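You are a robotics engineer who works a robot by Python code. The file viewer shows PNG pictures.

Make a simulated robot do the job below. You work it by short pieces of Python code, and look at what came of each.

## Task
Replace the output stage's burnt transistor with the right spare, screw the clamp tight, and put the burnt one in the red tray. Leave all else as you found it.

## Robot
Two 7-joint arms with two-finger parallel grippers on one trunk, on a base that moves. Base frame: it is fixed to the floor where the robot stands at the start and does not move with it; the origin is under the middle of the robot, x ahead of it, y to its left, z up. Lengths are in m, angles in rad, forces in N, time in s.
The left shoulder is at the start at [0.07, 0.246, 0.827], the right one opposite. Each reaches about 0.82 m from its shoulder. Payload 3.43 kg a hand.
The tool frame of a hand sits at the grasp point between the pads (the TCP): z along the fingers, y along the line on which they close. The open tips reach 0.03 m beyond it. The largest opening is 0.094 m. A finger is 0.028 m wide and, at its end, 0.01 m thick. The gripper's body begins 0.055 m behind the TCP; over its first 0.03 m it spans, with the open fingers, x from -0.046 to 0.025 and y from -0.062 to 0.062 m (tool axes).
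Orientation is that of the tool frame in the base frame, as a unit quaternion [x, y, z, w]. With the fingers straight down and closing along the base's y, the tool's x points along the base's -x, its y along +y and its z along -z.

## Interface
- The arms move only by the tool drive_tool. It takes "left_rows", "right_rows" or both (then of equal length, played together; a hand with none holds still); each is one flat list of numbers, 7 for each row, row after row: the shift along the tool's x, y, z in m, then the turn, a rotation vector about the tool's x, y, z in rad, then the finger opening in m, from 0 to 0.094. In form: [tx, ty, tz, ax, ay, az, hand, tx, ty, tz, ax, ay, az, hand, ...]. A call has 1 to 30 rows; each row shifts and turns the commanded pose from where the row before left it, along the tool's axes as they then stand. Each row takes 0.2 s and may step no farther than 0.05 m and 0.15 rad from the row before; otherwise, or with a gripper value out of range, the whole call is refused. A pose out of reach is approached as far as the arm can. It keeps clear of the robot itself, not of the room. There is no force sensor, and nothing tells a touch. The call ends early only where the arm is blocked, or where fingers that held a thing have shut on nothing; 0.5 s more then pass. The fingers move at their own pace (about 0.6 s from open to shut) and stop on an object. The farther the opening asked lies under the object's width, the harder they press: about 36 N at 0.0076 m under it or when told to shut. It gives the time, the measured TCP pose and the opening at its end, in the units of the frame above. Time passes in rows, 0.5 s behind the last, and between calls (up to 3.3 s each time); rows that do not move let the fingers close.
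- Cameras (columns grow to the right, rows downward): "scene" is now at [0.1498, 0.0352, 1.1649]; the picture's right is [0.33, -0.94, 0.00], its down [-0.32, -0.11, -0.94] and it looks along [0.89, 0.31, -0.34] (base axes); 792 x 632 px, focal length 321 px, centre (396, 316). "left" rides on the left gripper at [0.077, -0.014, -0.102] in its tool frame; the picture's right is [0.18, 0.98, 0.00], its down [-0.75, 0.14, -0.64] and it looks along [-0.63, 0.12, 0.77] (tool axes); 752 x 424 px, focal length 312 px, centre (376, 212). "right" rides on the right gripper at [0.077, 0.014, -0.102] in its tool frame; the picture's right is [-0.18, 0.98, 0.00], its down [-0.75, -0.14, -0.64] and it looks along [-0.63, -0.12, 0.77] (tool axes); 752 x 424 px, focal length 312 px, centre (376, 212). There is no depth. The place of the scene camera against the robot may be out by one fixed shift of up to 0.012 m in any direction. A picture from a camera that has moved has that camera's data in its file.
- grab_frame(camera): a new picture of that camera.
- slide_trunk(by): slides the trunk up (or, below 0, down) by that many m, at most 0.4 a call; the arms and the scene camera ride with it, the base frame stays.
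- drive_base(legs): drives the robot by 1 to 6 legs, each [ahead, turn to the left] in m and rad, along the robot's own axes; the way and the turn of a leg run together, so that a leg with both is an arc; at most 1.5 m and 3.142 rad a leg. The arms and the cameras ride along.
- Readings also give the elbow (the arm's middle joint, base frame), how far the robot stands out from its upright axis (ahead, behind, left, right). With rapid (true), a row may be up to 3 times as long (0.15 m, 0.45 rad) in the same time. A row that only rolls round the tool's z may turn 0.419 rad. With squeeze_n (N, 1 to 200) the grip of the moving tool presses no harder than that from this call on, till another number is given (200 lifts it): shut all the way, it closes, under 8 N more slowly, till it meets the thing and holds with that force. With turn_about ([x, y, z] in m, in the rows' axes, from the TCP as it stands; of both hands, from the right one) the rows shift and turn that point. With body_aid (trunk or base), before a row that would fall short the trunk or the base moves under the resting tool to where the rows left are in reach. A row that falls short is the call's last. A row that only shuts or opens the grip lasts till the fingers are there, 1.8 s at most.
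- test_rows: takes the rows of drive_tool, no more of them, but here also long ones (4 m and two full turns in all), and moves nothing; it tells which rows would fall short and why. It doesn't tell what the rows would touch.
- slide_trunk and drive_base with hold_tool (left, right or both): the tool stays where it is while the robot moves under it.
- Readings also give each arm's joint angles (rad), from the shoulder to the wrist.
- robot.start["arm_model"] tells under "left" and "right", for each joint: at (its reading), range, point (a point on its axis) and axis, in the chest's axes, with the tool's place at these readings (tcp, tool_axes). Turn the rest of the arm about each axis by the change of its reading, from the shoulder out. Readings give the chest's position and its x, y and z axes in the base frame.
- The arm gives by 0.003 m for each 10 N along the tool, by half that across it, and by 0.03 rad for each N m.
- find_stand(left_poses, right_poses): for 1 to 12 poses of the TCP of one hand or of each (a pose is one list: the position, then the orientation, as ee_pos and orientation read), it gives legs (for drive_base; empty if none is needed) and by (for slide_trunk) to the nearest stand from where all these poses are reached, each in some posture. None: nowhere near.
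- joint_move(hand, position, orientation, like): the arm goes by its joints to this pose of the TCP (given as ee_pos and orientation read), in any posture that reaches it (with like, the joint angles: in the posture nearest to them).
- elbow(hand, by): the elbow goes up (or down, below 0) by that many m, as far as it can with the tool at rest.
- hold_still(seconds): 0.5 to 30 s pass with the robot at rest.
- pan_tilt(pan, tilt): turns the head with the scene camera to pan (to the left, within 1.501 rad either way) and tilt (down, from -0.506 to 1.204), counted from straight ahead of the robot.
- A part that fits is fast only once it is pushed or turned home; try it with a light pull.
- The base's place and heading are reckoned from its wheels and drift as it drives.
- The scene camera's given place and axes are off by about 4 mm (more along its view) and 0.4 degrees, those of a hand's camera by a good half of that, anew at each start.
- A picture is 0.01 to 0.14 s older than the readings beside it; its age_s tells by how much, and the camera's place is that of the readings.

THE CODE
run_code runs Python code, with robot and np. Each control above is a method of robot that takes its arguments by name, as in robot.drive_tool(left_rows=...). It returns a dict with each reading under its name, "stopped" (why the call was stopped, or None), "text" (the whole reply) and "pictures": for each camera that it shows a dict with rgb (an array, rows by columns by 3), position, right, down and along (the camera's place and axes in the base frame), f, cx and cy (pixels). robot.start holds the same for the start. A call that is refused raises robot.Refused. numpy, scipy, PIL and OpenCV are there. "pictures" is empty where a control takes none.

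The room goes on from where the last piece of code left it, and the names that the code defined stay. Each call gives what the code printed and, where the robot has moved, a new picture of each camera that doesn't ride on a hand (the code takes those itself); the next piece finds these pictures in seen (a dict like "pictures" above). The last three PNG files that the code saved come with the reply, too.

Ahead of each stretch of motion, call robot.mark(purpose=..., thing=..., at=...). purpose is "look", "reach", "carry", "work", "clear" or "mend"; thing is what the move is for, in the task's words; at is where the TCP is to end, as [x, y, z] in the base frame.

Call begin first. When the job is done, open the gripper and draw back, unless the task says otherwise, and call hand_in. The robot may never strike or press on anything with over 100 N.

Request:
begin()

```text
The code runs in /workdir/runs/start0.
time: 0.0
left_ee_pos: [0.4627, 0.3827, 1.0444]
left_orientation: [0.0, 1.0, 0.0, 0.0]
left_width: 0.0942
left_joint angles: [2.88, 0.119, -0.274, 0.946, 0.915, -2.464, 0.648]
left_elbow: [0.171, 0.2891, 1.0962]
right_ee_pos: [0.4712, -0.1302, 1.0144]
right_orientation: [0.0, 1.0, 0.0, 0.0]
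right_width: 0.0941
right_joint angles: [2.894, -0.035, 0.328, 1.094, 0.768, -2.262, 1.131]
right_elbow: [0.166, -0.2275, 1.0994]
trunk travel left (down, up): [-0.407, 0.433]
robot x, y, heading: [0.0, 0.0, -0.006]
stands out: [0.53, 0.272, 0.444, 0.309]
chest position: [0.0006, -0.0013, 0.8277]
chest axes: [[1.0, 0.0, -0.0001], [0.0, 1.0, -0.0001], [0.0001, 0.0001, 1.0]]
head pan, tilt: [0.339, 0.347]
at 0 s; pictures: scene
```

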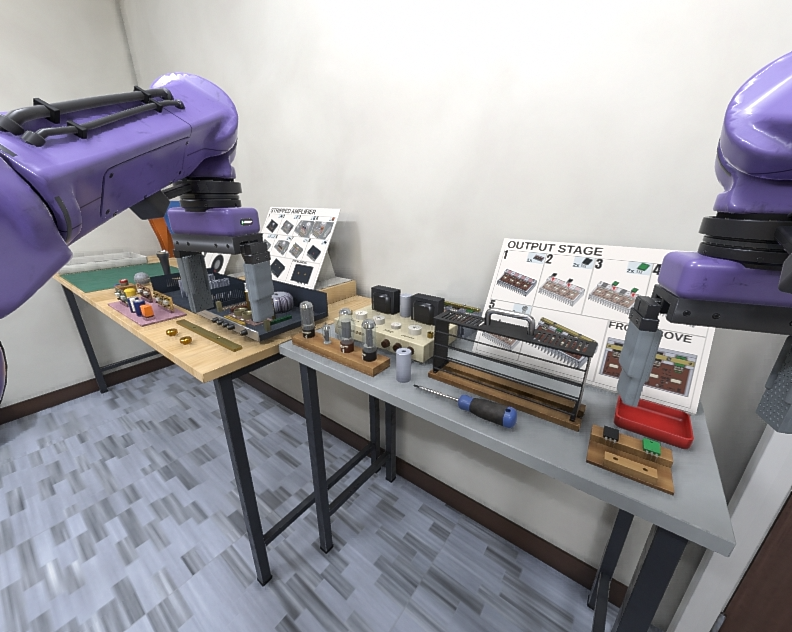

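```python
from PIL import Image
import json
print(robot.start.keys())
print(robot.start['arm_model'])
def save(p,name,scale=1,box=None):
    im=Image.fromarray(p['rgb'])
    if box: im=im.crop(box)
    if scale!=1: im=im.resize((int(im.width*scale),int(im.height*scale)),Image.LANCZOS)
    im.save(name)
P={}
for c in ['scene','left','right']:
    r=robot.grab_frame(camera=c)
    P[c]=r['pictures'][c]
    print({k:v for k,v in P[c].items() if k!='rgb'})
save(P['scene'],'s.png',4,(400,220,760,520))
save(P['left'],'l.png',2)
save(P['right'],'r.png',2)
```

```text
dict_keys(['stopped', 'text', 'time', 'left_ee_pos', 'left_orientation', 'left_width', 'left_joint angles', 'left_elbow', 'right_ee_pos', 'right_orientation', 'right_width', 'right_joint angles', 'right_elbow', 'trunk travel left (down, up)', 'robot x, y, heading', 'stands out', 'chest position', 'chest axes', 'head pan, tilt', 'pictures', 'arm_model'])
{'left': {'at': [2.87944, 0.11798, -0.27384, 0.94544, 0.91525, -2.46406, 0.64804], 'range': [[-1.15192, 2.96706], [-0.40143, 2.56563], [-2.56563, 2.56563], [0.03491, 2.51327], [-2.86234, 2.86234], [-2.86234, 2.86234], [-3.00197, 3.00197]], 'point': [[0.0699, 0.177, 0.0001], [0.0699, 0.2462, 0.0001], [0.0922, 0.2564, 0.0834], [0.1717, 0.2882, 0.2695], [0.258, 0.3171, 0.3332], [0.4622, 0.3822, 0.4093], [0.4622, 0.3823, 0.3543]], 'axis': [[0.0, -1.0, -0.0001], [-0.9659, 0.0, 0.259], [-0.2572, -0.1176, -0.9592], [-0.2906, 0.956, -0.0392], [-0.8978, -0.2866, -0.3343], [-0.5228, -0.6906, 0.4998], [-0.0003, -0.0003, 1.0]], 'slides': [False, False, False, False, False, False, False], 'tcp': [0.4622, 0.3823, 0.2193], 'tool_axes': [[-1.0, 0.0, -0.0003], [0.0, 1.0, 0.0003], [0.0003, 0.0003, -1.0]]}, 'right': {'at': [2.89428, -0.03421, 0.32795, 1.09502, 0.76742, -2.2623, 1.13132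], 'range': [[-1.15192, 2.96706], [-0.40143, 2.56563], [-2.56563, 2.56563], [0.03491, 2.51327], [-2.86234, 2.86234], [-2.86234, 2.86234], [-3.00197, 3.00197]], 'point': [[0.0699, -0.1771, 0.0001], [0.0699, -0.2463, 0.0001], [0.0911, -0.2434, 0.0842], [0.1678, -0.2269, 0.2735], [0.2609, -0.1981, 0.3267], [0.4714, -0.1294, 0.3787], [0.4714, -0.1294, 0.3237]], 'axis': [[0.0, -1.0, -0.0001], [0.9696, 0.0, -0.2446], [0.2445, 0.0341, 0.9691], [-0.3202, 0.9462, 0.0475], [0.9256, 0.3018, 0.2285], [0.7839, -0.3683, -0.4999], [0.0004, 0.0002, -1.0]], 'slides': [False, False, False, False, False, False, False], 'tcp': [0.4715, -0.1294, 0.1887], 'tool_axes': [[-1.0, 0.0, -0.0004], [0.0, 1.0, 0.0002], [0.0004, 0.0002, -1.0]]}}
{'position': array([0.1498, 0.0352, 1.1649]), 'right': array([ 0.3323, -0.9432,  0.    ]), 'down': array([-0.3212, -0.1132, -0.9402]), 'along': array([ 0.8868,  0.3124, -0.3405]), 'f': 321.2, 'cx': 396.0, 'cy': 316.0, 'age_s': 0.052}
{'position': array([0.3844, 0.3686, 1.1478]), 'right': array([-1.854e-01,  9.827e-01, -5.000e-04]), 'down': array([0.754 , 0.1426, 0.6412]), 'along': array([ 0.6303,  0.1186, -0.7674]), 'f': 312.2, 'cx': 376.0, 'cy': 212.0, 'age_s': 0.025}
{'position': array([ 0.3944, -0.1137,  1.1168]), 'right': array([1.846e-01, 9.828e-01, 8.000e-04]), 'down': array([ 0.7529, -0.142 ,  0.6427]), 'along': array([ 0.6317, -0.1181, -0.7661]), 'f': 312.2, 'cx': 376.0, 'cy': 212.0, 'age_s': 0.023}
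at 0 s; pictures: s.png, l.png, r.png
```

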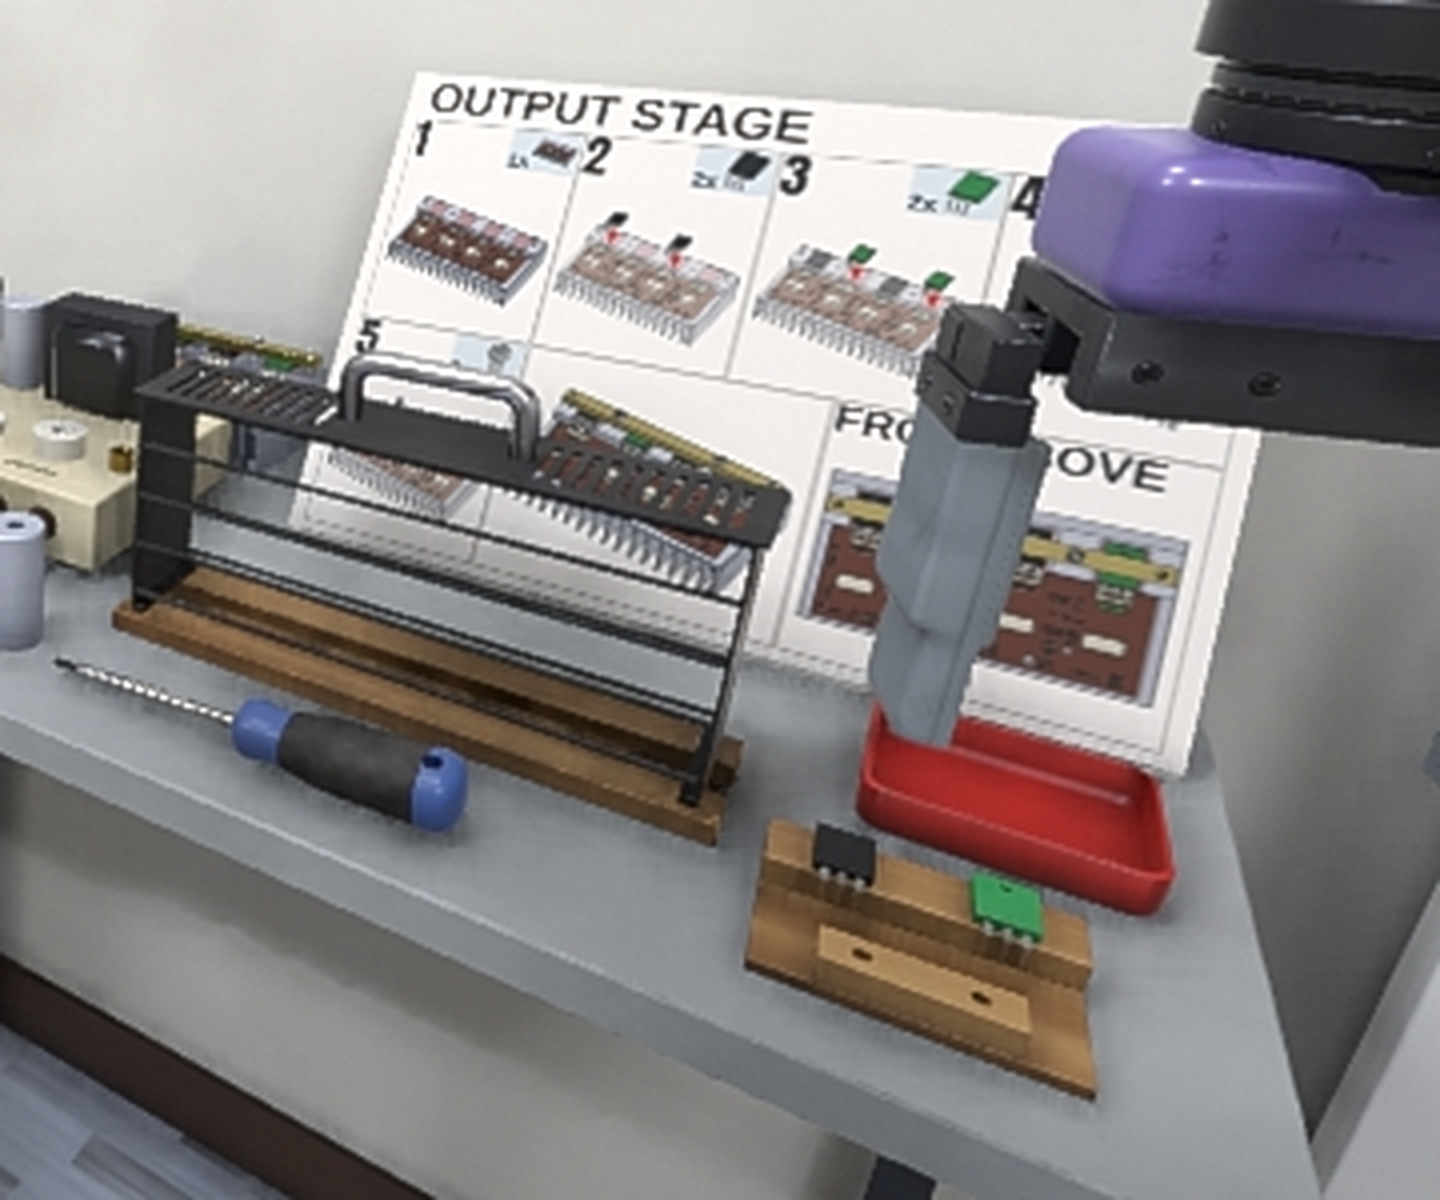

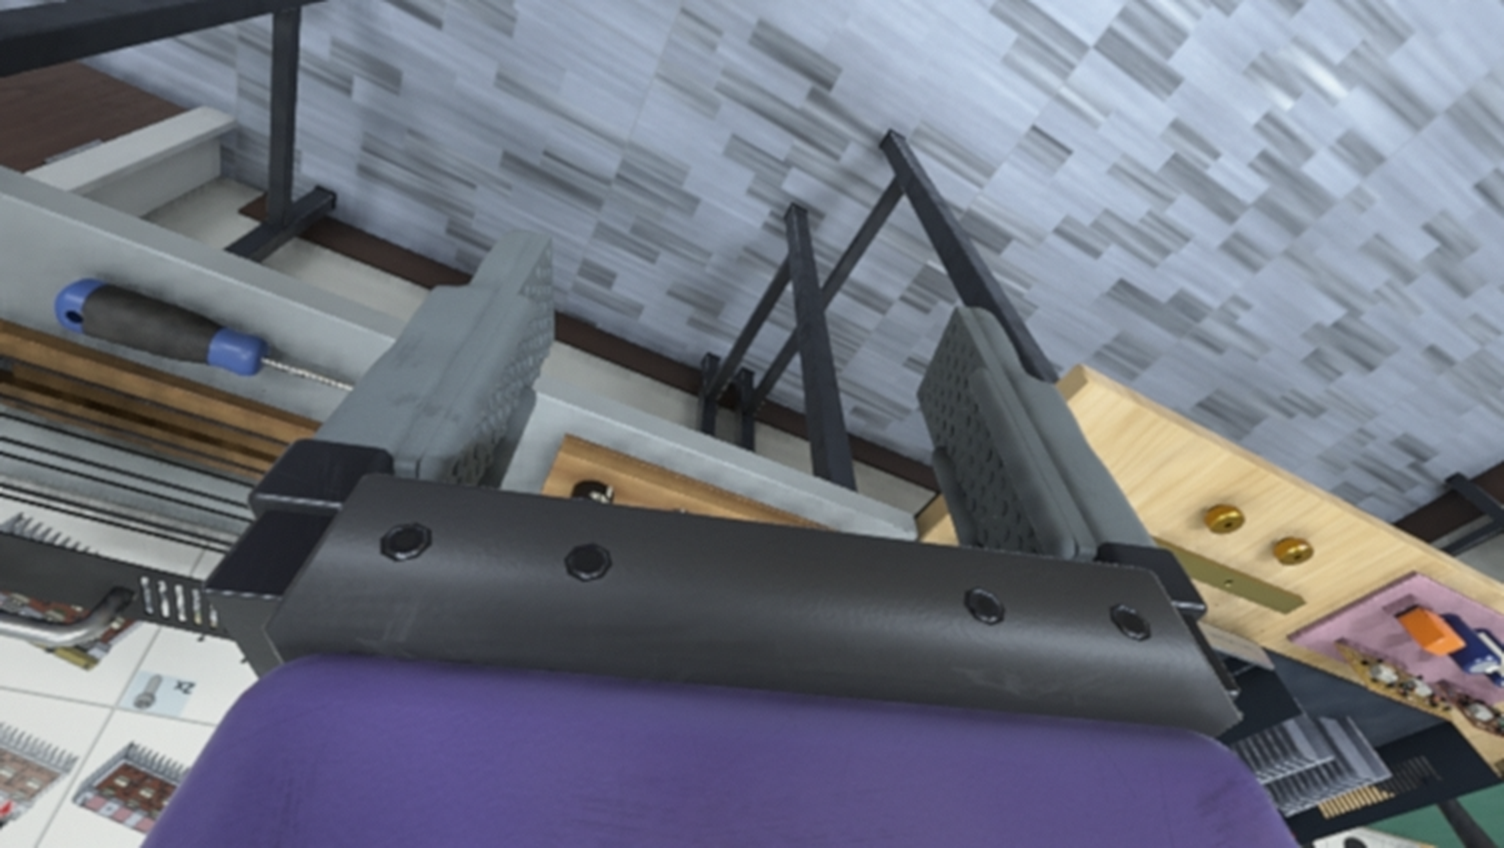

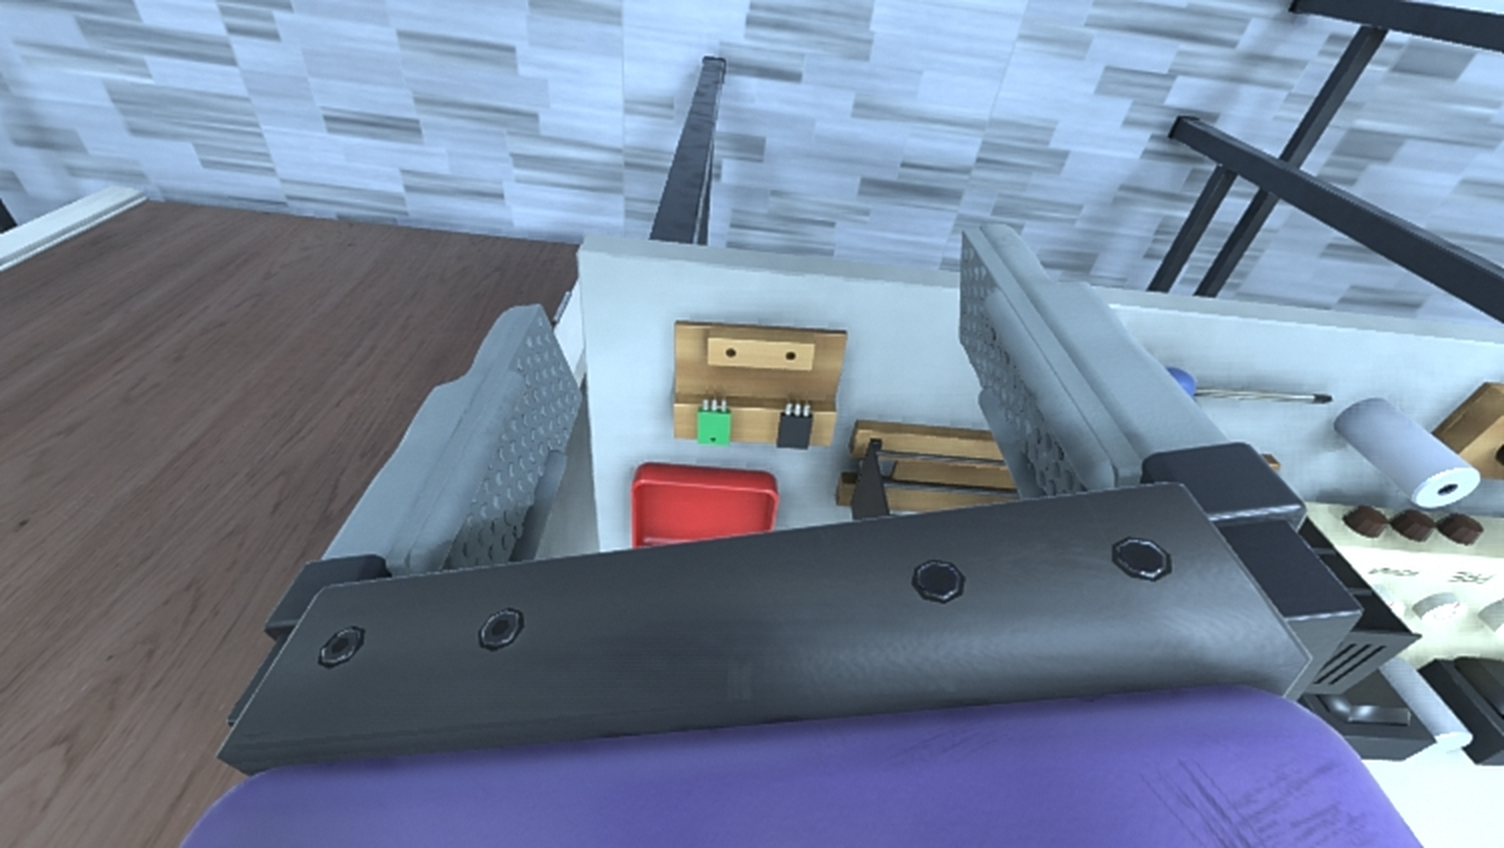

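```python
save(P['scene'],'s.png',6,(270,250,530,430))
save(P['scene'],'s2.png',4,(40,180,380,400))
```

```text
at 0 s; pictures: s.png, s2.png
```

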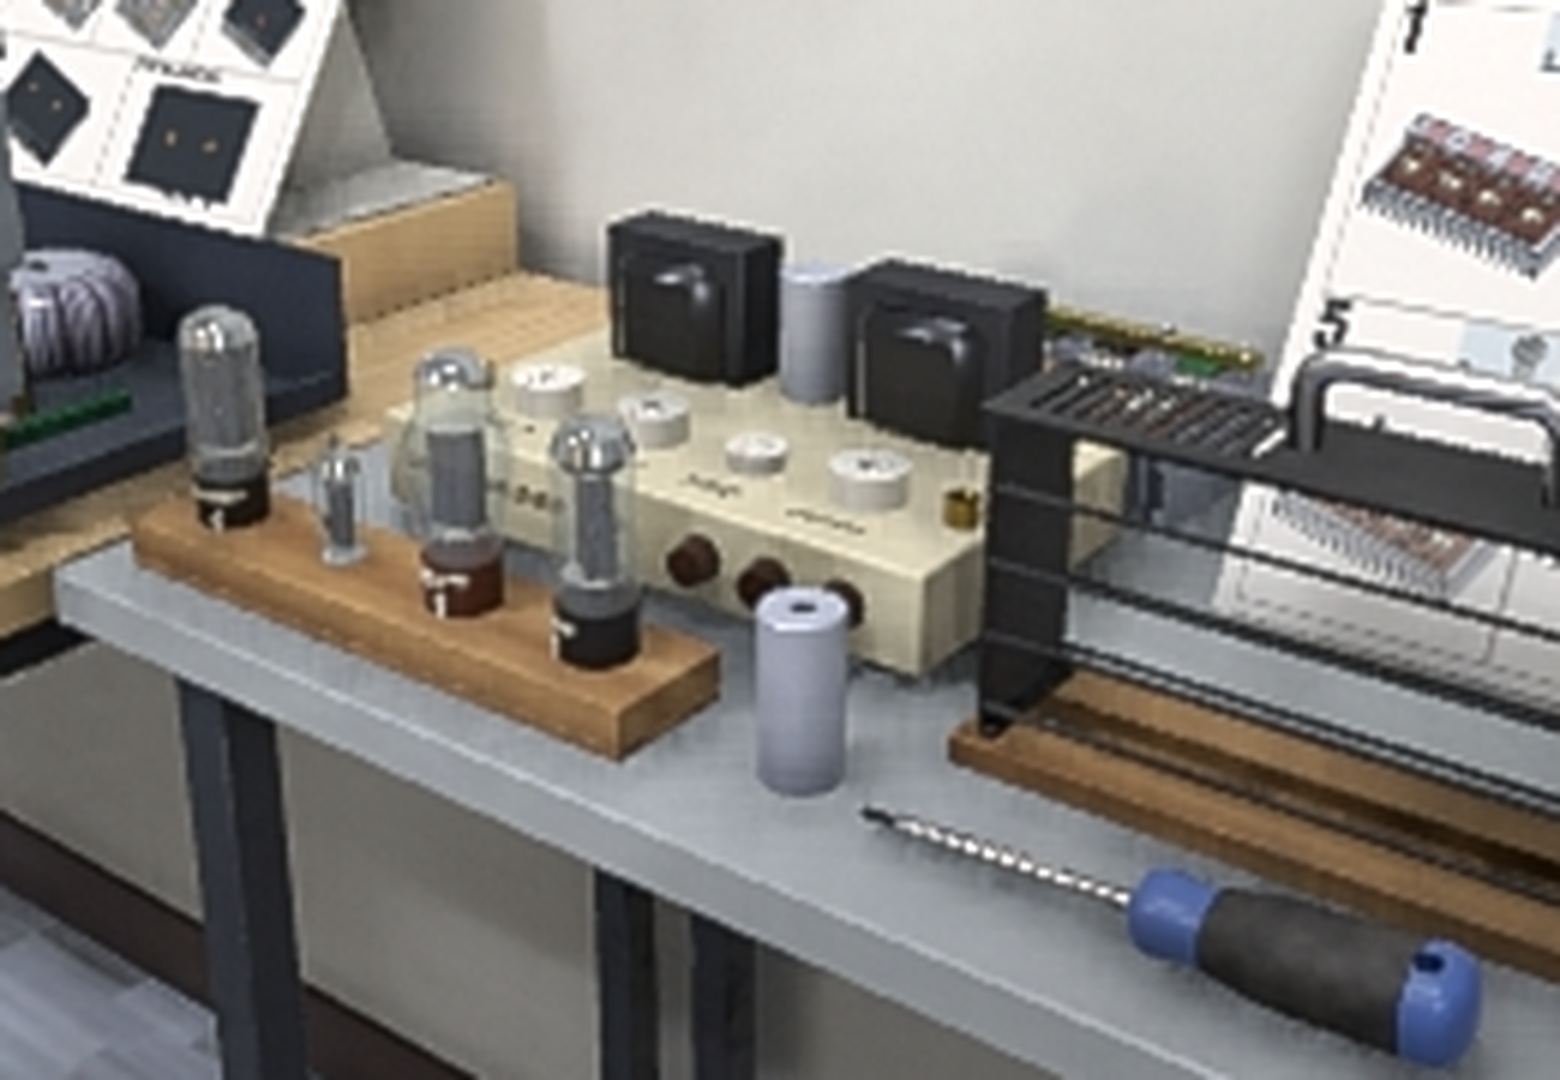

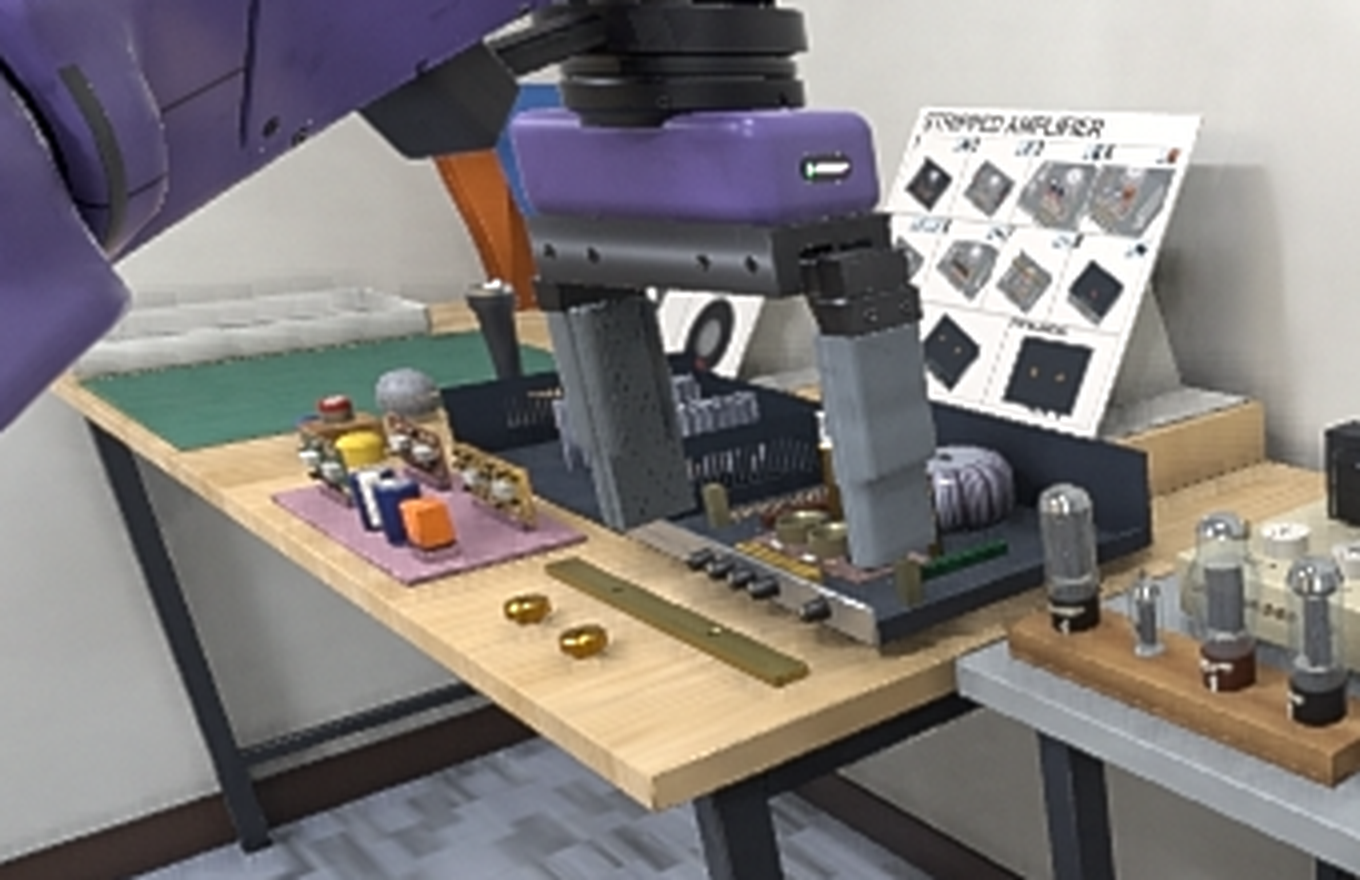

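```python
def ray(p,u,v):
    d=p['along']+p['right']*(u-p['cx'])/p['f']+p['down']*(v-p['cy'])/p['f']
    return np.array(p['position']),d/np.linalg.norm(d)
def tri(*obs):
    A=np.zeros((3,3));b=np.zeros(3);rs=[]
    for p,u,v in obs:
        o,d=ray(p,u,v);M=np.eye(3)-np.outer(d,d);A+=M;b+=M@o;rs.append((o,d))
    x=np.linalg.solve(A,b)
    return x,[float(np.linalg.norm(np.cross(x-o,d))) for o,d in rs]
def onz(p,u,v,z):
    o,d=ray(p,u,v);return o+d*(z-o[2])/d[2]
def proj(p,x):
    d=np.array(x)-p['position'];z=d@p['along']
    return np.array([p['cx']+p['f']*(d@p['right'])/z,p['cy']+p['f']*(d@p['down'])/z])
np.set_printoptions(precision=4,suppress=True)
S,L,Rr=P['scene'],P['left'],P['right']
print(tri((S,615.5,458.5),(Rr,395.3,177.8)))
print(tri((S,645.4,469.5),(Rr,365.3,176.2)))
print('corner',tri((S,733,542),(Rr,289.5,124)))
print('tip',tri((S,414,385.5),(Rr,666,199.5)))
print('can top',tri((S,403.7,351),(Rr,723.5,244)))
print('handle hole',tri((S,508.3,410.3),(L,37.5,158)))
print('block corner',tri((S,400+748/4,220+962/4),(Rr,423.5,166)))
```

```text
(array([ 0.583 , -0.1312,  0.8303]), [0.004276585617476994, 0.0042765856174769995])
(array([ 0.5762, -0.1637,  0.8284]), [0.00466546118437878, 0.004665461184378859])
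corner (array([ 0.5134, -0.2324,  0.8057]), [0.004074775668758215, 0.0040747756687583465])
tip (array([0.6835, 0.1857, 0.8192]), [0.0014364775241393606, 0.0014364775241391353])
can top (array([0.7071, 0.215 , 0.8777]), [6.491852801010504e-05, 6.491852801035098e-05])
handle hole (array([0.6449, 0.0085, 0.8257]), [0.0028970650555685683, 0.002897065055568477])
block corner (array([ 0.5819, -0.0986,  0.8175]), [0.004183561105079989, 0.004183561105080161])
at 0 s; pictures: none, as the robot has not moved
```

```python
for n,(u,v,z) in dict(cornerR=(733,542,.805),cornerL=(279.5,345,.805),backR=(702,403,.805),wood=(203,374,.79),legL=(326,550,0),legL2=(264,583,0),legBL=(392,478,0),barR=(480,310,.86),barR2=(480,310,.85),signBL=(472,351,.805),signBR=(696,414,.805),wall1=(330,444,0),wall2=(560,585,0),tray=(654,427,.81)).items():
    print(n,onz(S,u,v,z))
print(onz(Rr,357,30,0), onz(L,446,67,0), onz(L,398,103,0))
```

```text
cornerR [ 0.5124 -0.2366  0.805 ]
cornerL [0.7736 0.5803 0.805 ]
backR [ 0.8249 -0.3378  0.805 ]
wood [0.612  0.6661 0.79  ]
legL [0.8091 0.5299 0.    ]
legL2 [0.6515 0.6643 0.    ]
legBL [1.1802 0.417  0.    ]
barR [1.0748 0.0993 0.86  ]
barR2 [1.1051 0.1014 0.85  ]
signBL [0.9058 0.0977 0.805 ]
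signBR [ 0.7804 -0.3108  0.805 ]
wall1 [1.2745 0.7863 0.    ]
wall2 [ 0.9631 -0.2374  0.    ]
tray [ 0.7059 -0.2231  0.81  ]
[ 0.5721 -0.2068  0.    ] [0.6414 0.6624 0.    ] [0.7943 0.5285 0.    ]
at 0 s; pictures: none, as the robot has not moved
```

```python
robot.mark(purpose="look",thing="output stage",at=[0.4712,-0.1302,1.3144])
r=robot.slide_trunk(by=0.3)
print(r['text'])
r=robot.pan_tilt(pan=0.1,tilt=0.7)
print(r['text'])
S1=robot.grab_frame(camera='scene')['pictures']['scene']
save(S1,'s.png',5,(250,200,550,420))
```

```text
time: 4.3
left_ee_pos: [0.4629, 0.3828, 1.3452]
left_orientation: [0.0, 1.0, 0.0, 0.0]
left_width: 0.0942
left_joint angles: [2.882, 0.117, -0.274, 0.949, 0.913, -2.461, 0.646]
left_elbow: [0.1708, 0.2882, 1.3991]
right_ee_pos: [0.4717, -0.1287, 1.3153]
right_orientation: [0.0, 1.0, 0.0, 0.0]
right_width: 0.0941
right_joint angles: [2.896, -0.033, 0.328, 1.098, 0.764, -2.258, 1.129]
right_elbow: [0.1644, -0.226, 1.4016]
trunk travel left (down, up): [-0.707, 0.133]
robot x, y, heading: [0.0, 0.0, -0.006]
stands out: [0.53, 0.272, 0.444, 0.309]
chest position: [0.0, -0.0007, 1.1266]
chest axes: [[1.0, 0.0, -0.0002], [0.0, 1.0, -0.0001], [0.0002, 0.0001, 1.0]]
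head pan, tilt: [0.339, 0.347]
time: 5.5
left_ee_pos: [0.4627, 0.3829, 1.3454]
left_orientation: [0.0, 1.0, 0.0, 0.0]
left_width: 0.0942
left_joint angles: [2.882, 0.119, -0.274, 0.948, 0.913, -2.463, 0.648]
left_elbow: [0.1708, 0.2882, 1.3991]
right_ee_pos: [0.4716, -0.1286, 1.3155]
right_orientation: [0.0, 1.0, 0.0, 0.0]
right_width: 0.0941
right_joint angles: [2.896, -0.035, 0.328, 1.098, 0.766, -2.26, 1.131]
right_elbow: [0.1644, -0.226, 1.4016]
trunk travel left (down, up): [-0.707, 0.133]
robot x, y, heading: [0.0, 0.0, -0.006]
stands out: [0.53, 0.272, 0.445, 0.309]
chest position: [-0.0002, -0.0007, 1.1266]
chest axes: [[1.0, 0.0, -0.0001], [0.0, 1.0, -0.0001], [0.0001, 0.0001, 1.0]]
head pan, tilt: [0.099, 0.7]
at 6 s; pictures: scene, s.png
```

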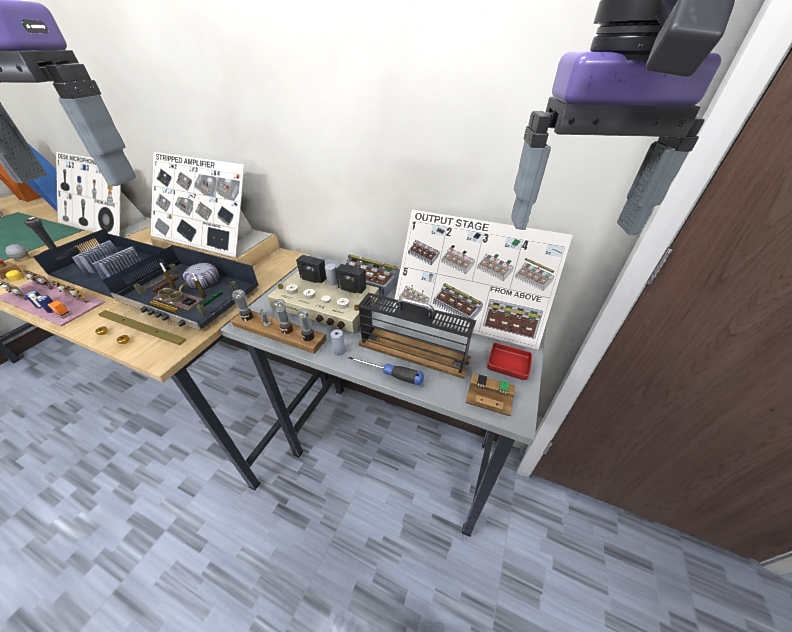

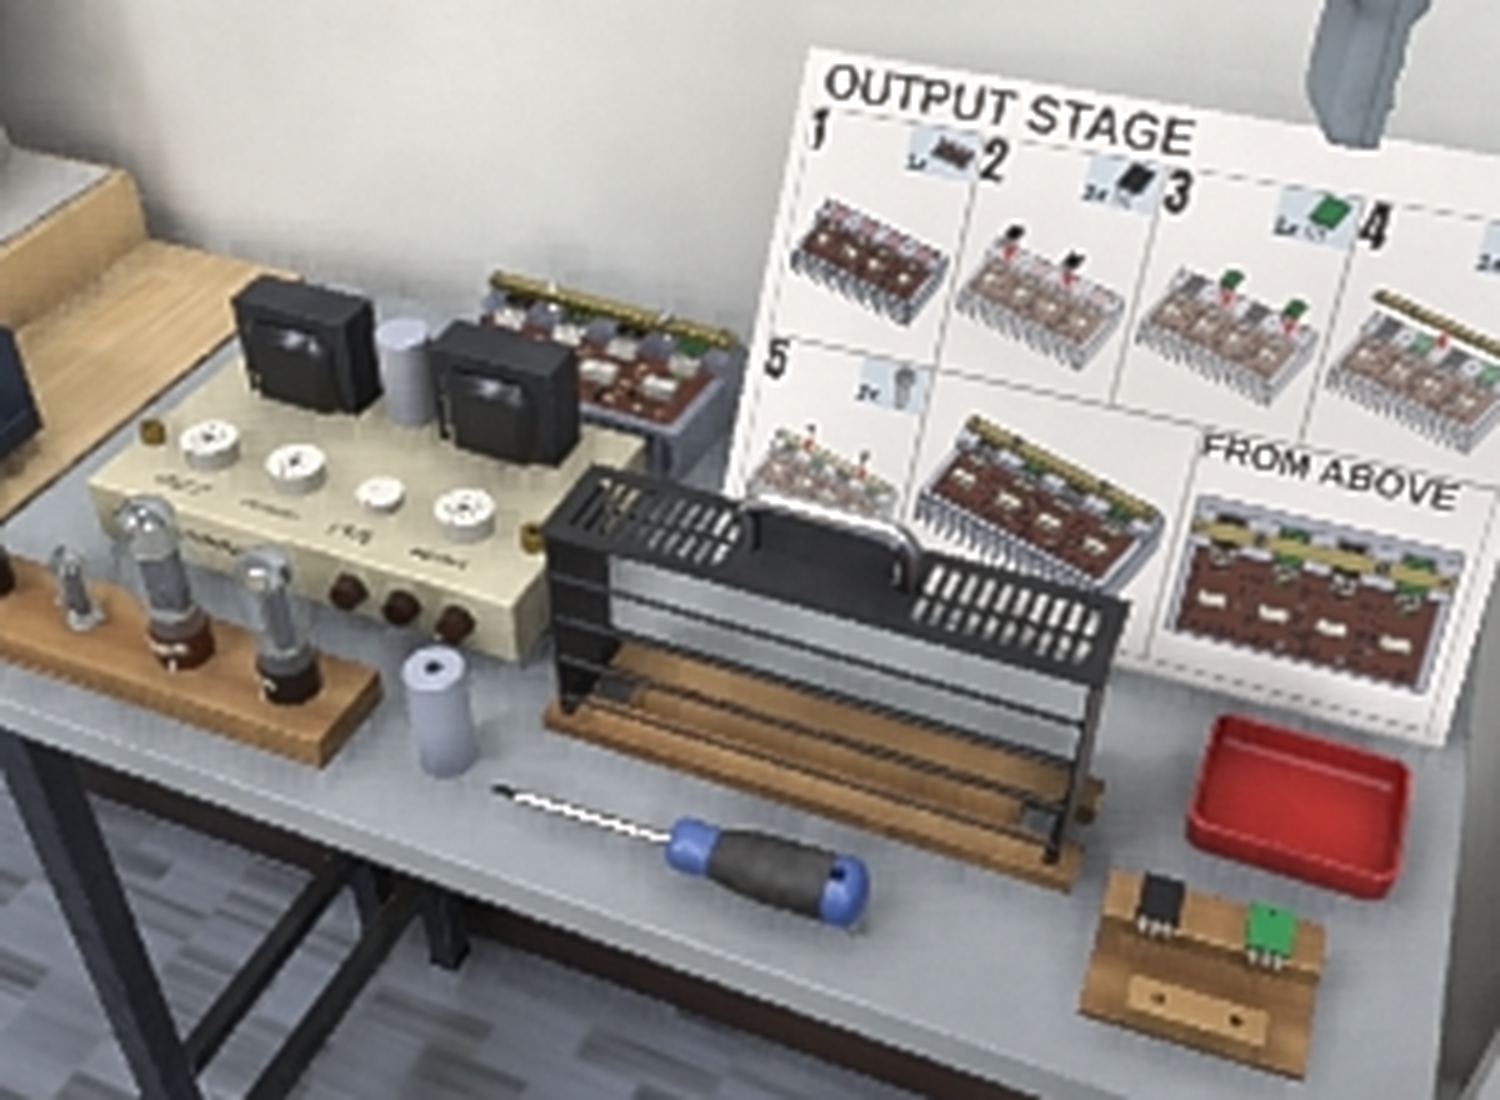

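```python
def z1(u,v): return (250+u/5,200+v/5)
def z0(u,v): return (270+u/6,250+v/6)
def z4(u,v): return (400+u/4,220+v/4)
pts={'barR':(z0(1258,356),z1(735,335)),'screwR':(z0(1168,328),z1(668,315)),'tip':(z0(864,813),z1(494,788)),'can':(z0(803,606),z1(433,667)),
'hole1':(z4(862,954),z1(1158,998)),'hole2':(z4(982,998),z1(1236,1020)),'signTL':(z4(417,72),z1(812,47)),'signBR':(z4(1184,776),z1(1443,745)),'hh':(z4(433,761),z1(838,873)),
'cornerR':((733,542),(533,440)),'cornerL':((279.5,345),(220,331)),'trafo':(z0(1045,290),z1(578,348)),'cage':(z4(790,492),z1(1130,602))}
for n,(a,b) in pts.items(): print(n,tri((S,*a),(S1,*b)))
save(S1,'s.png',12,(335,240,415,305))
save(S1,'s2.png',8,(395,205,580,355))
print({k:v for k,v in S1.items() if k!='rgb'})
```

```text
barR (array([1.065 , 0.099 , 0.8651]), [0.0007371202283822612, 0.0007371202283823165])
screwR (array([1.0757, 0.1446, 0.8713]), [0.00017782220971480925, 0.00017782220971483817])
tip (array([0.7022, 0.1899, 0.8055]), [0.0006038776332622017, 0.0006038776332622468])
can (array([0.7236, 0.2197, 0.8693]), [0.0003810255339533766, 0.0003810255339532994])
hole1 (array([ 0.5959, -0.1401,  0.8171]), [0.00029561951581271904, 0.00029561951581254323])
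hole2 (array([ 0.5884, -0.1741,  0.8157]), [0.0004891220872703846, 0.0004891220872705321])
signTL (array([1.0429, 0.0529, 1.0718]), [0.000575361033185114, 0.000575361033185122])
signBR (array([ 0.7886, -0.3148,  0.8005]), [0.0004453617261170958, 0.00044536172611708217])
hh (array([0.6426, 0.0078, 0.8306]), [8.176587441711639e-05, 8.17658744170959e-05])
cornerR (array([ 0.518 , -0.2407,  0.7995]), [0.00015463448994428467, 0.00015463448994427396])
cornerL (array([0.7598, 0.5698, 0.8126]), [0.0011102942834352683, 0.0011102942834350514])
trafo (array([0.9445, 0.1812, 0.9244]), [0.0015607908393308312, 0.001560790839330761])
cage (array([ 0.7288, -0.1207,  0.9376]), [0.0006381481821968623, 0.0006381481821968165])
{'position': array([0.1449, 0.0096, 1.4293]), 'right': array([ 0.0995, -0.995 ,  0.0001]), 'down': array([-0.6406, -0.0641, -0.7652]), 'along': array([ 0.7614,  0.0761, -0.6438]), 'f': 321.2, 'cx': 396.0, 'cy': 316.0, 'age_s': 0.048}
at 6 s; pictures: s.png, s2.png
```

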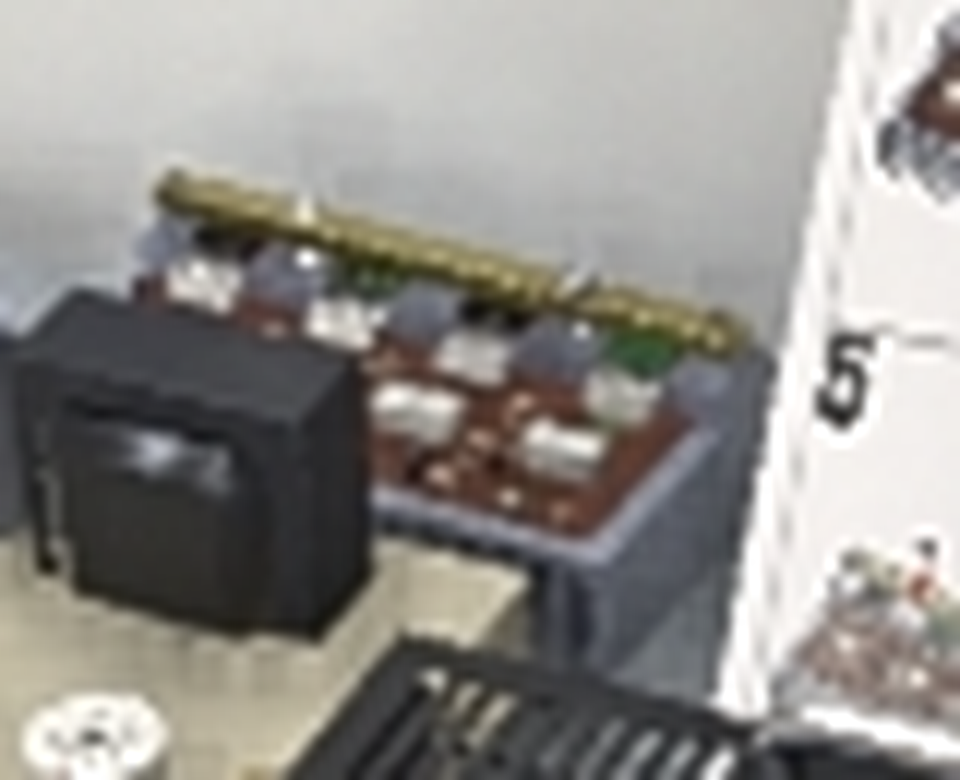

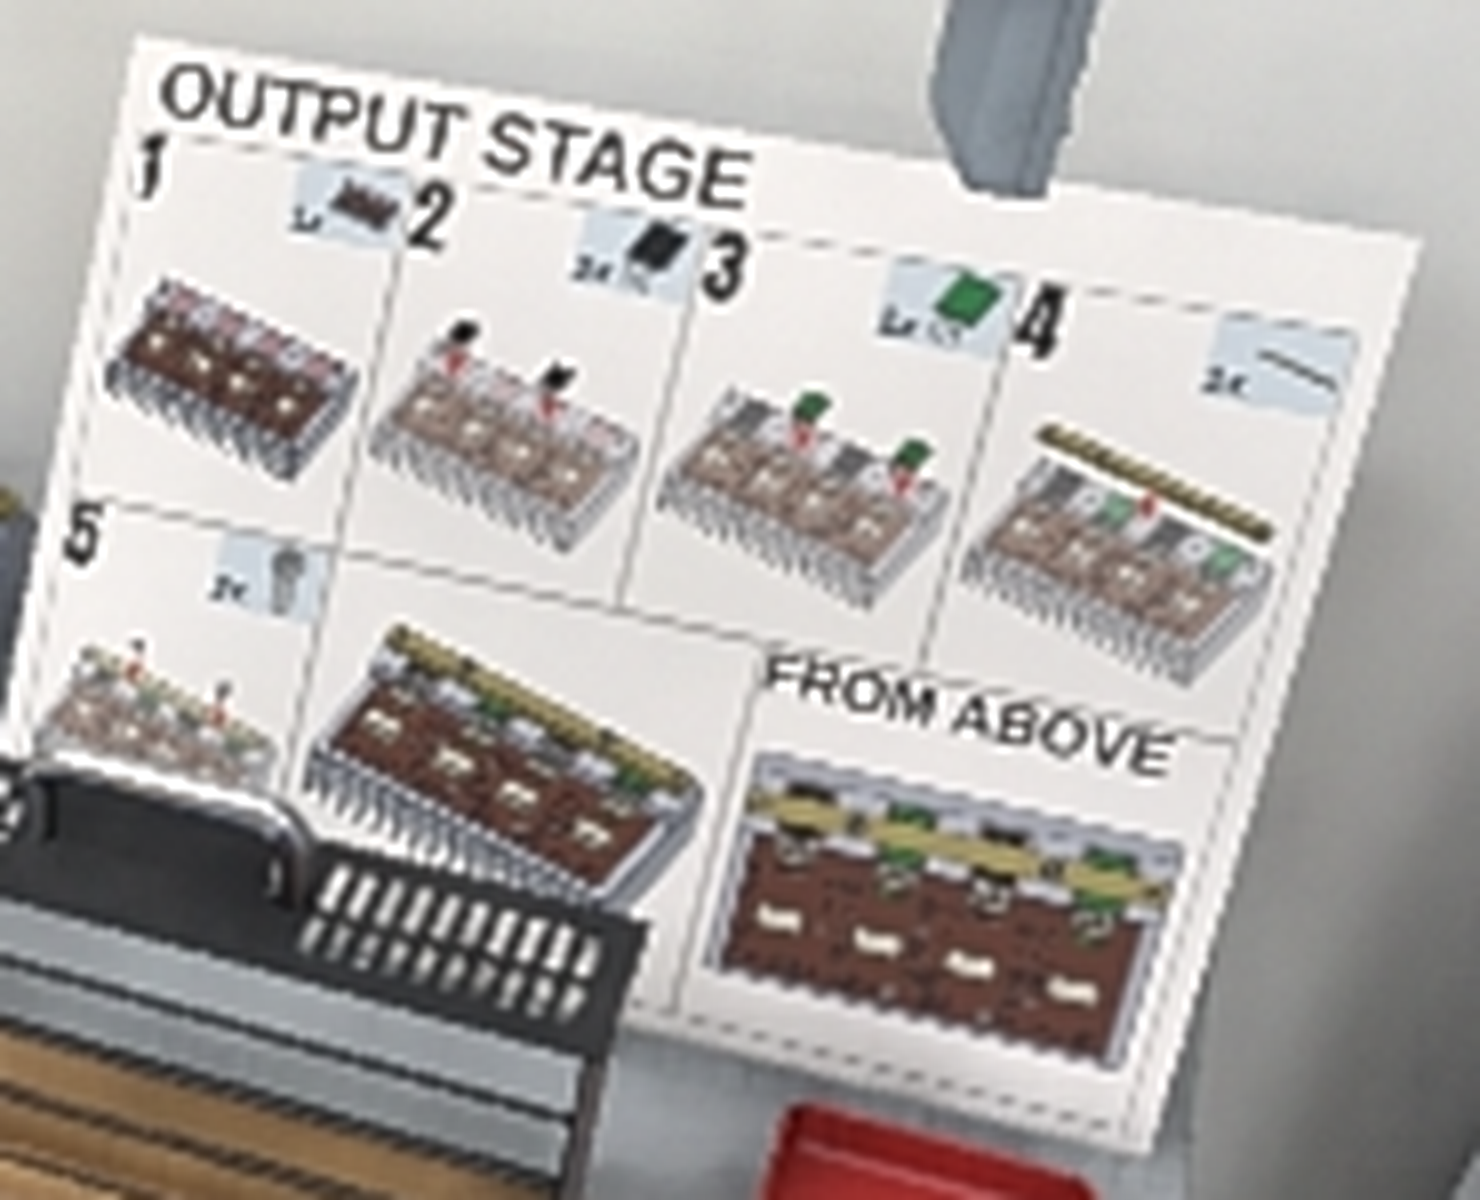

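```python
robot.mark(purpose="look",thing="bench edge",at=[0.4716,-0.1286,1.3155])
r=robot.pan_tilt(pan=0.1,tilt=1.1)
S2=robot.grab_frame(camera='scene')['pictures']['scene']
print({k:v for k,v in S2.items() if k!='rgb'})
L2=robot.grab_frame(camera='left')['pictures']['left']
R2=robot.grab_frame(camera='right')['pictures']['right']
save(L2,'l.png',2);save(R2,'r.png',2)
```

```text
{'position': array([0.1191, 0.007 , 1.396 ]), 'right': array([ 0.0994, -0.995 ,  0.0001]), 'down': array([-0.8863, -0.0886, -0.4545]), 'along': array([ 0.4522,  0.0451, -0.8908]), 'f': 321.2, 'cx': 396.0, 'cy': 316.0, 'age_s': 0.049}
at 7 s; pictures: scene, l.png, r.png
```

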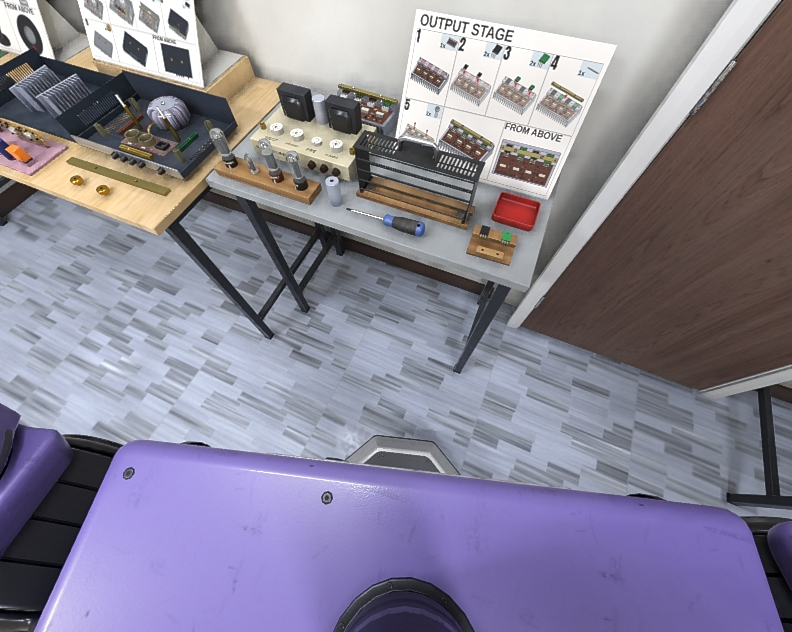

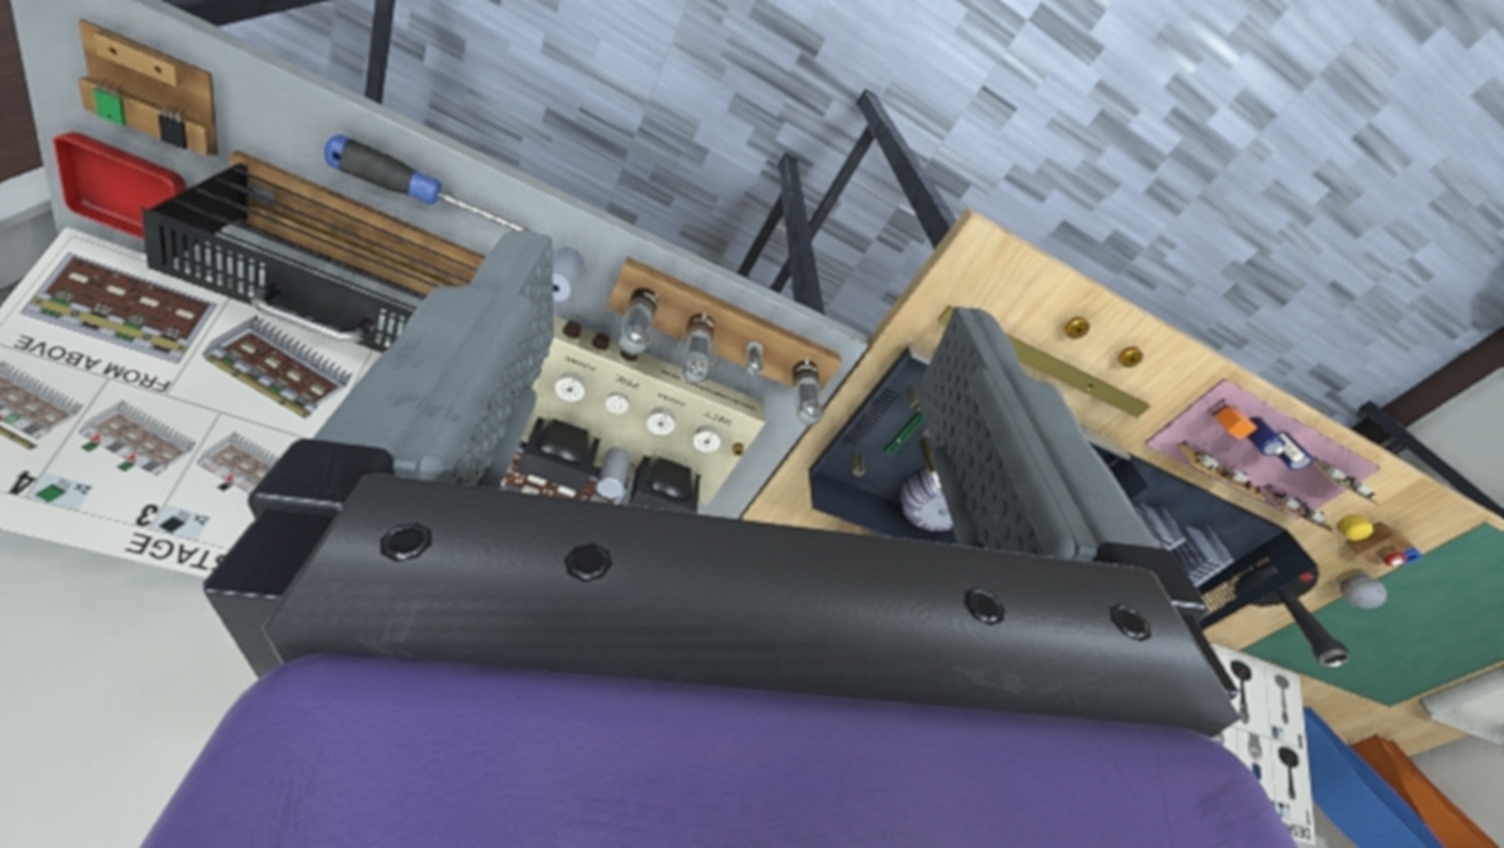

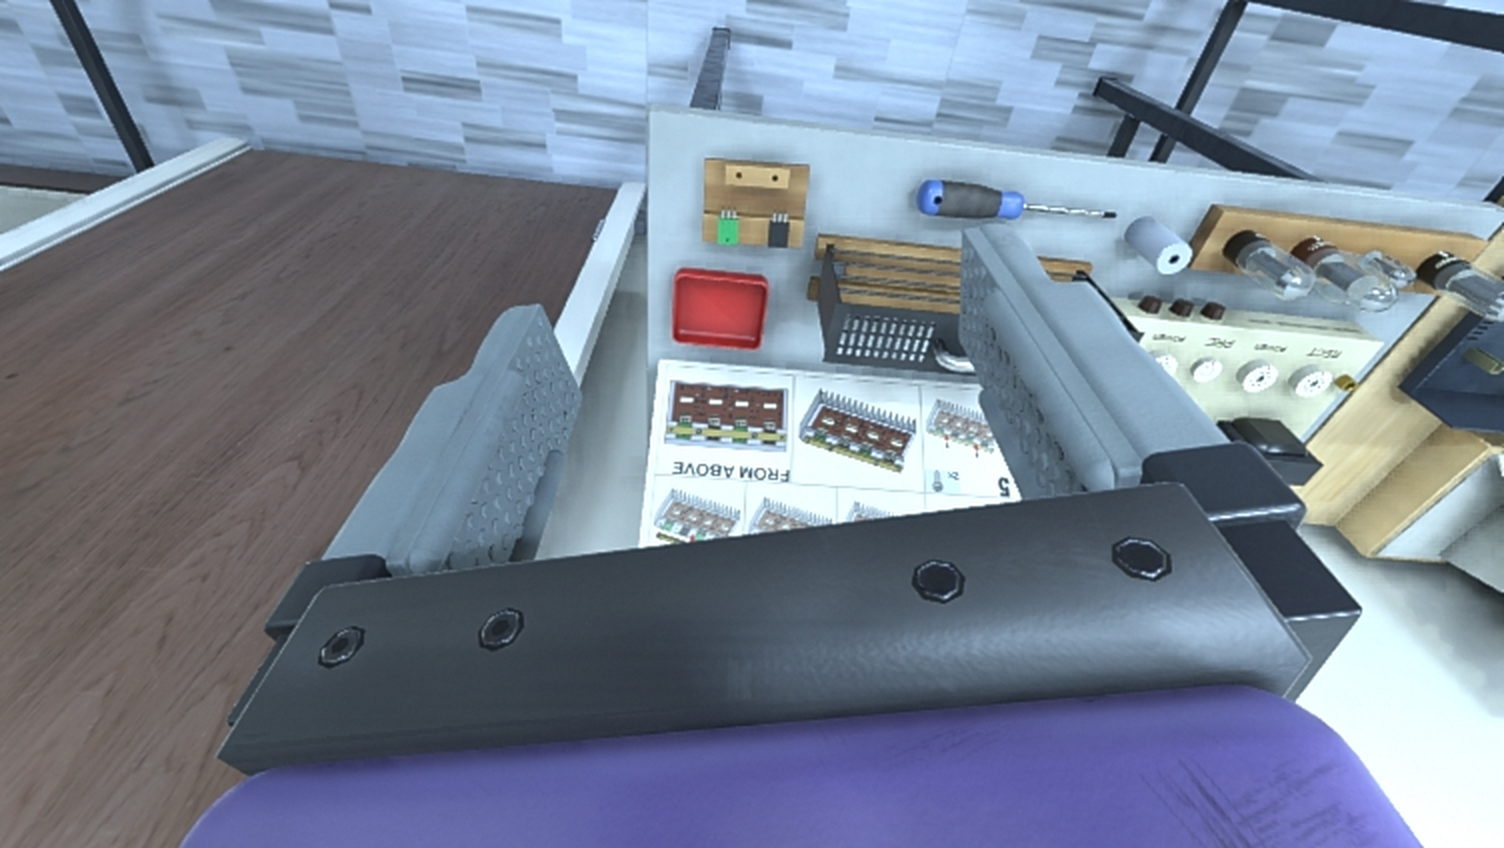

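```python
cR=tri((S,733,542),(S1,533,440),(R2,324.5,55.5))[0]
cL=tri((S,279.5,345),(S1,220,331),(L2,432,173.5))[0]
print(cR,cL)
t=(cL-cR)[:2];t/=np.linalg.norm(t);n_=np.array([t[1],-t[0]]);hd=np.arctan2(n_[1],n_[0]);print(hd)
T=np.array([[n_[0],t[0],0],[n_[1],t[1],0],[0,0,1]])
def tb(x): return T.T@np.array(x)
def bt(x): return T@np.array(x)
for n,(a,b) in pts.items(): print(n,tb(tri((S,*a),(S1,*b))[0]))
print('screwL',tb(onz(S1,335+305/12,240+208/12,.871)),'barL',tb(onz(S1,335+165/12,240+185/12,.865)))
save(S2,'s.png',4,(260,40,560,380))
for uv in [(505,320),(420,285),(350,257)]: print(tb(onz(S2,*uv,0)))
print('table back',tb(onz(S1,*z1(300,278),.8)),tb(onz(S1,*z1(420,305),.8)))
```

```text
[ 0.5206 -0.2388  0.7982] [0.7664 0.5768 0.8071]
-0.29276362255168487
barR [0.9911 0.4021 0.8651]
screwR [0.9882 0.4489 0.8713]
tip [0.6175 0.3845 0.8055]
can [0.6294 0.4192 0.8693]
hole1 [0.611  0.0378 0.8171]
hole2 [0.6136 0.0031 0.8157]
signTL [0.9832 0.3516 1.0718]
signBR [ 0.8459 -0.0738  0.8005]
hh [0.613  0.1929 0.8306]
cornerR [ 0.5654 -0.0809  0.7995]
cornerL [0.5631 0.7648 0.8126]
trafo [0.852  0.4461 0.9244]
cage [0.7327 0.0948 0.9376]
screwL [0.9925 0.5383 0.871 ] barL [0.9979 0.5876 0.865 ]
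[ 0.9521 -0.1833  0.    ]
[0.9822 0.2678 0.    ]
[1.0049 0.6784 0.    ]
table back [1.0379 0.789  0.8   ] [1.0381 0.6807 0.8   ]
at 7 s; pictures: s.png
```

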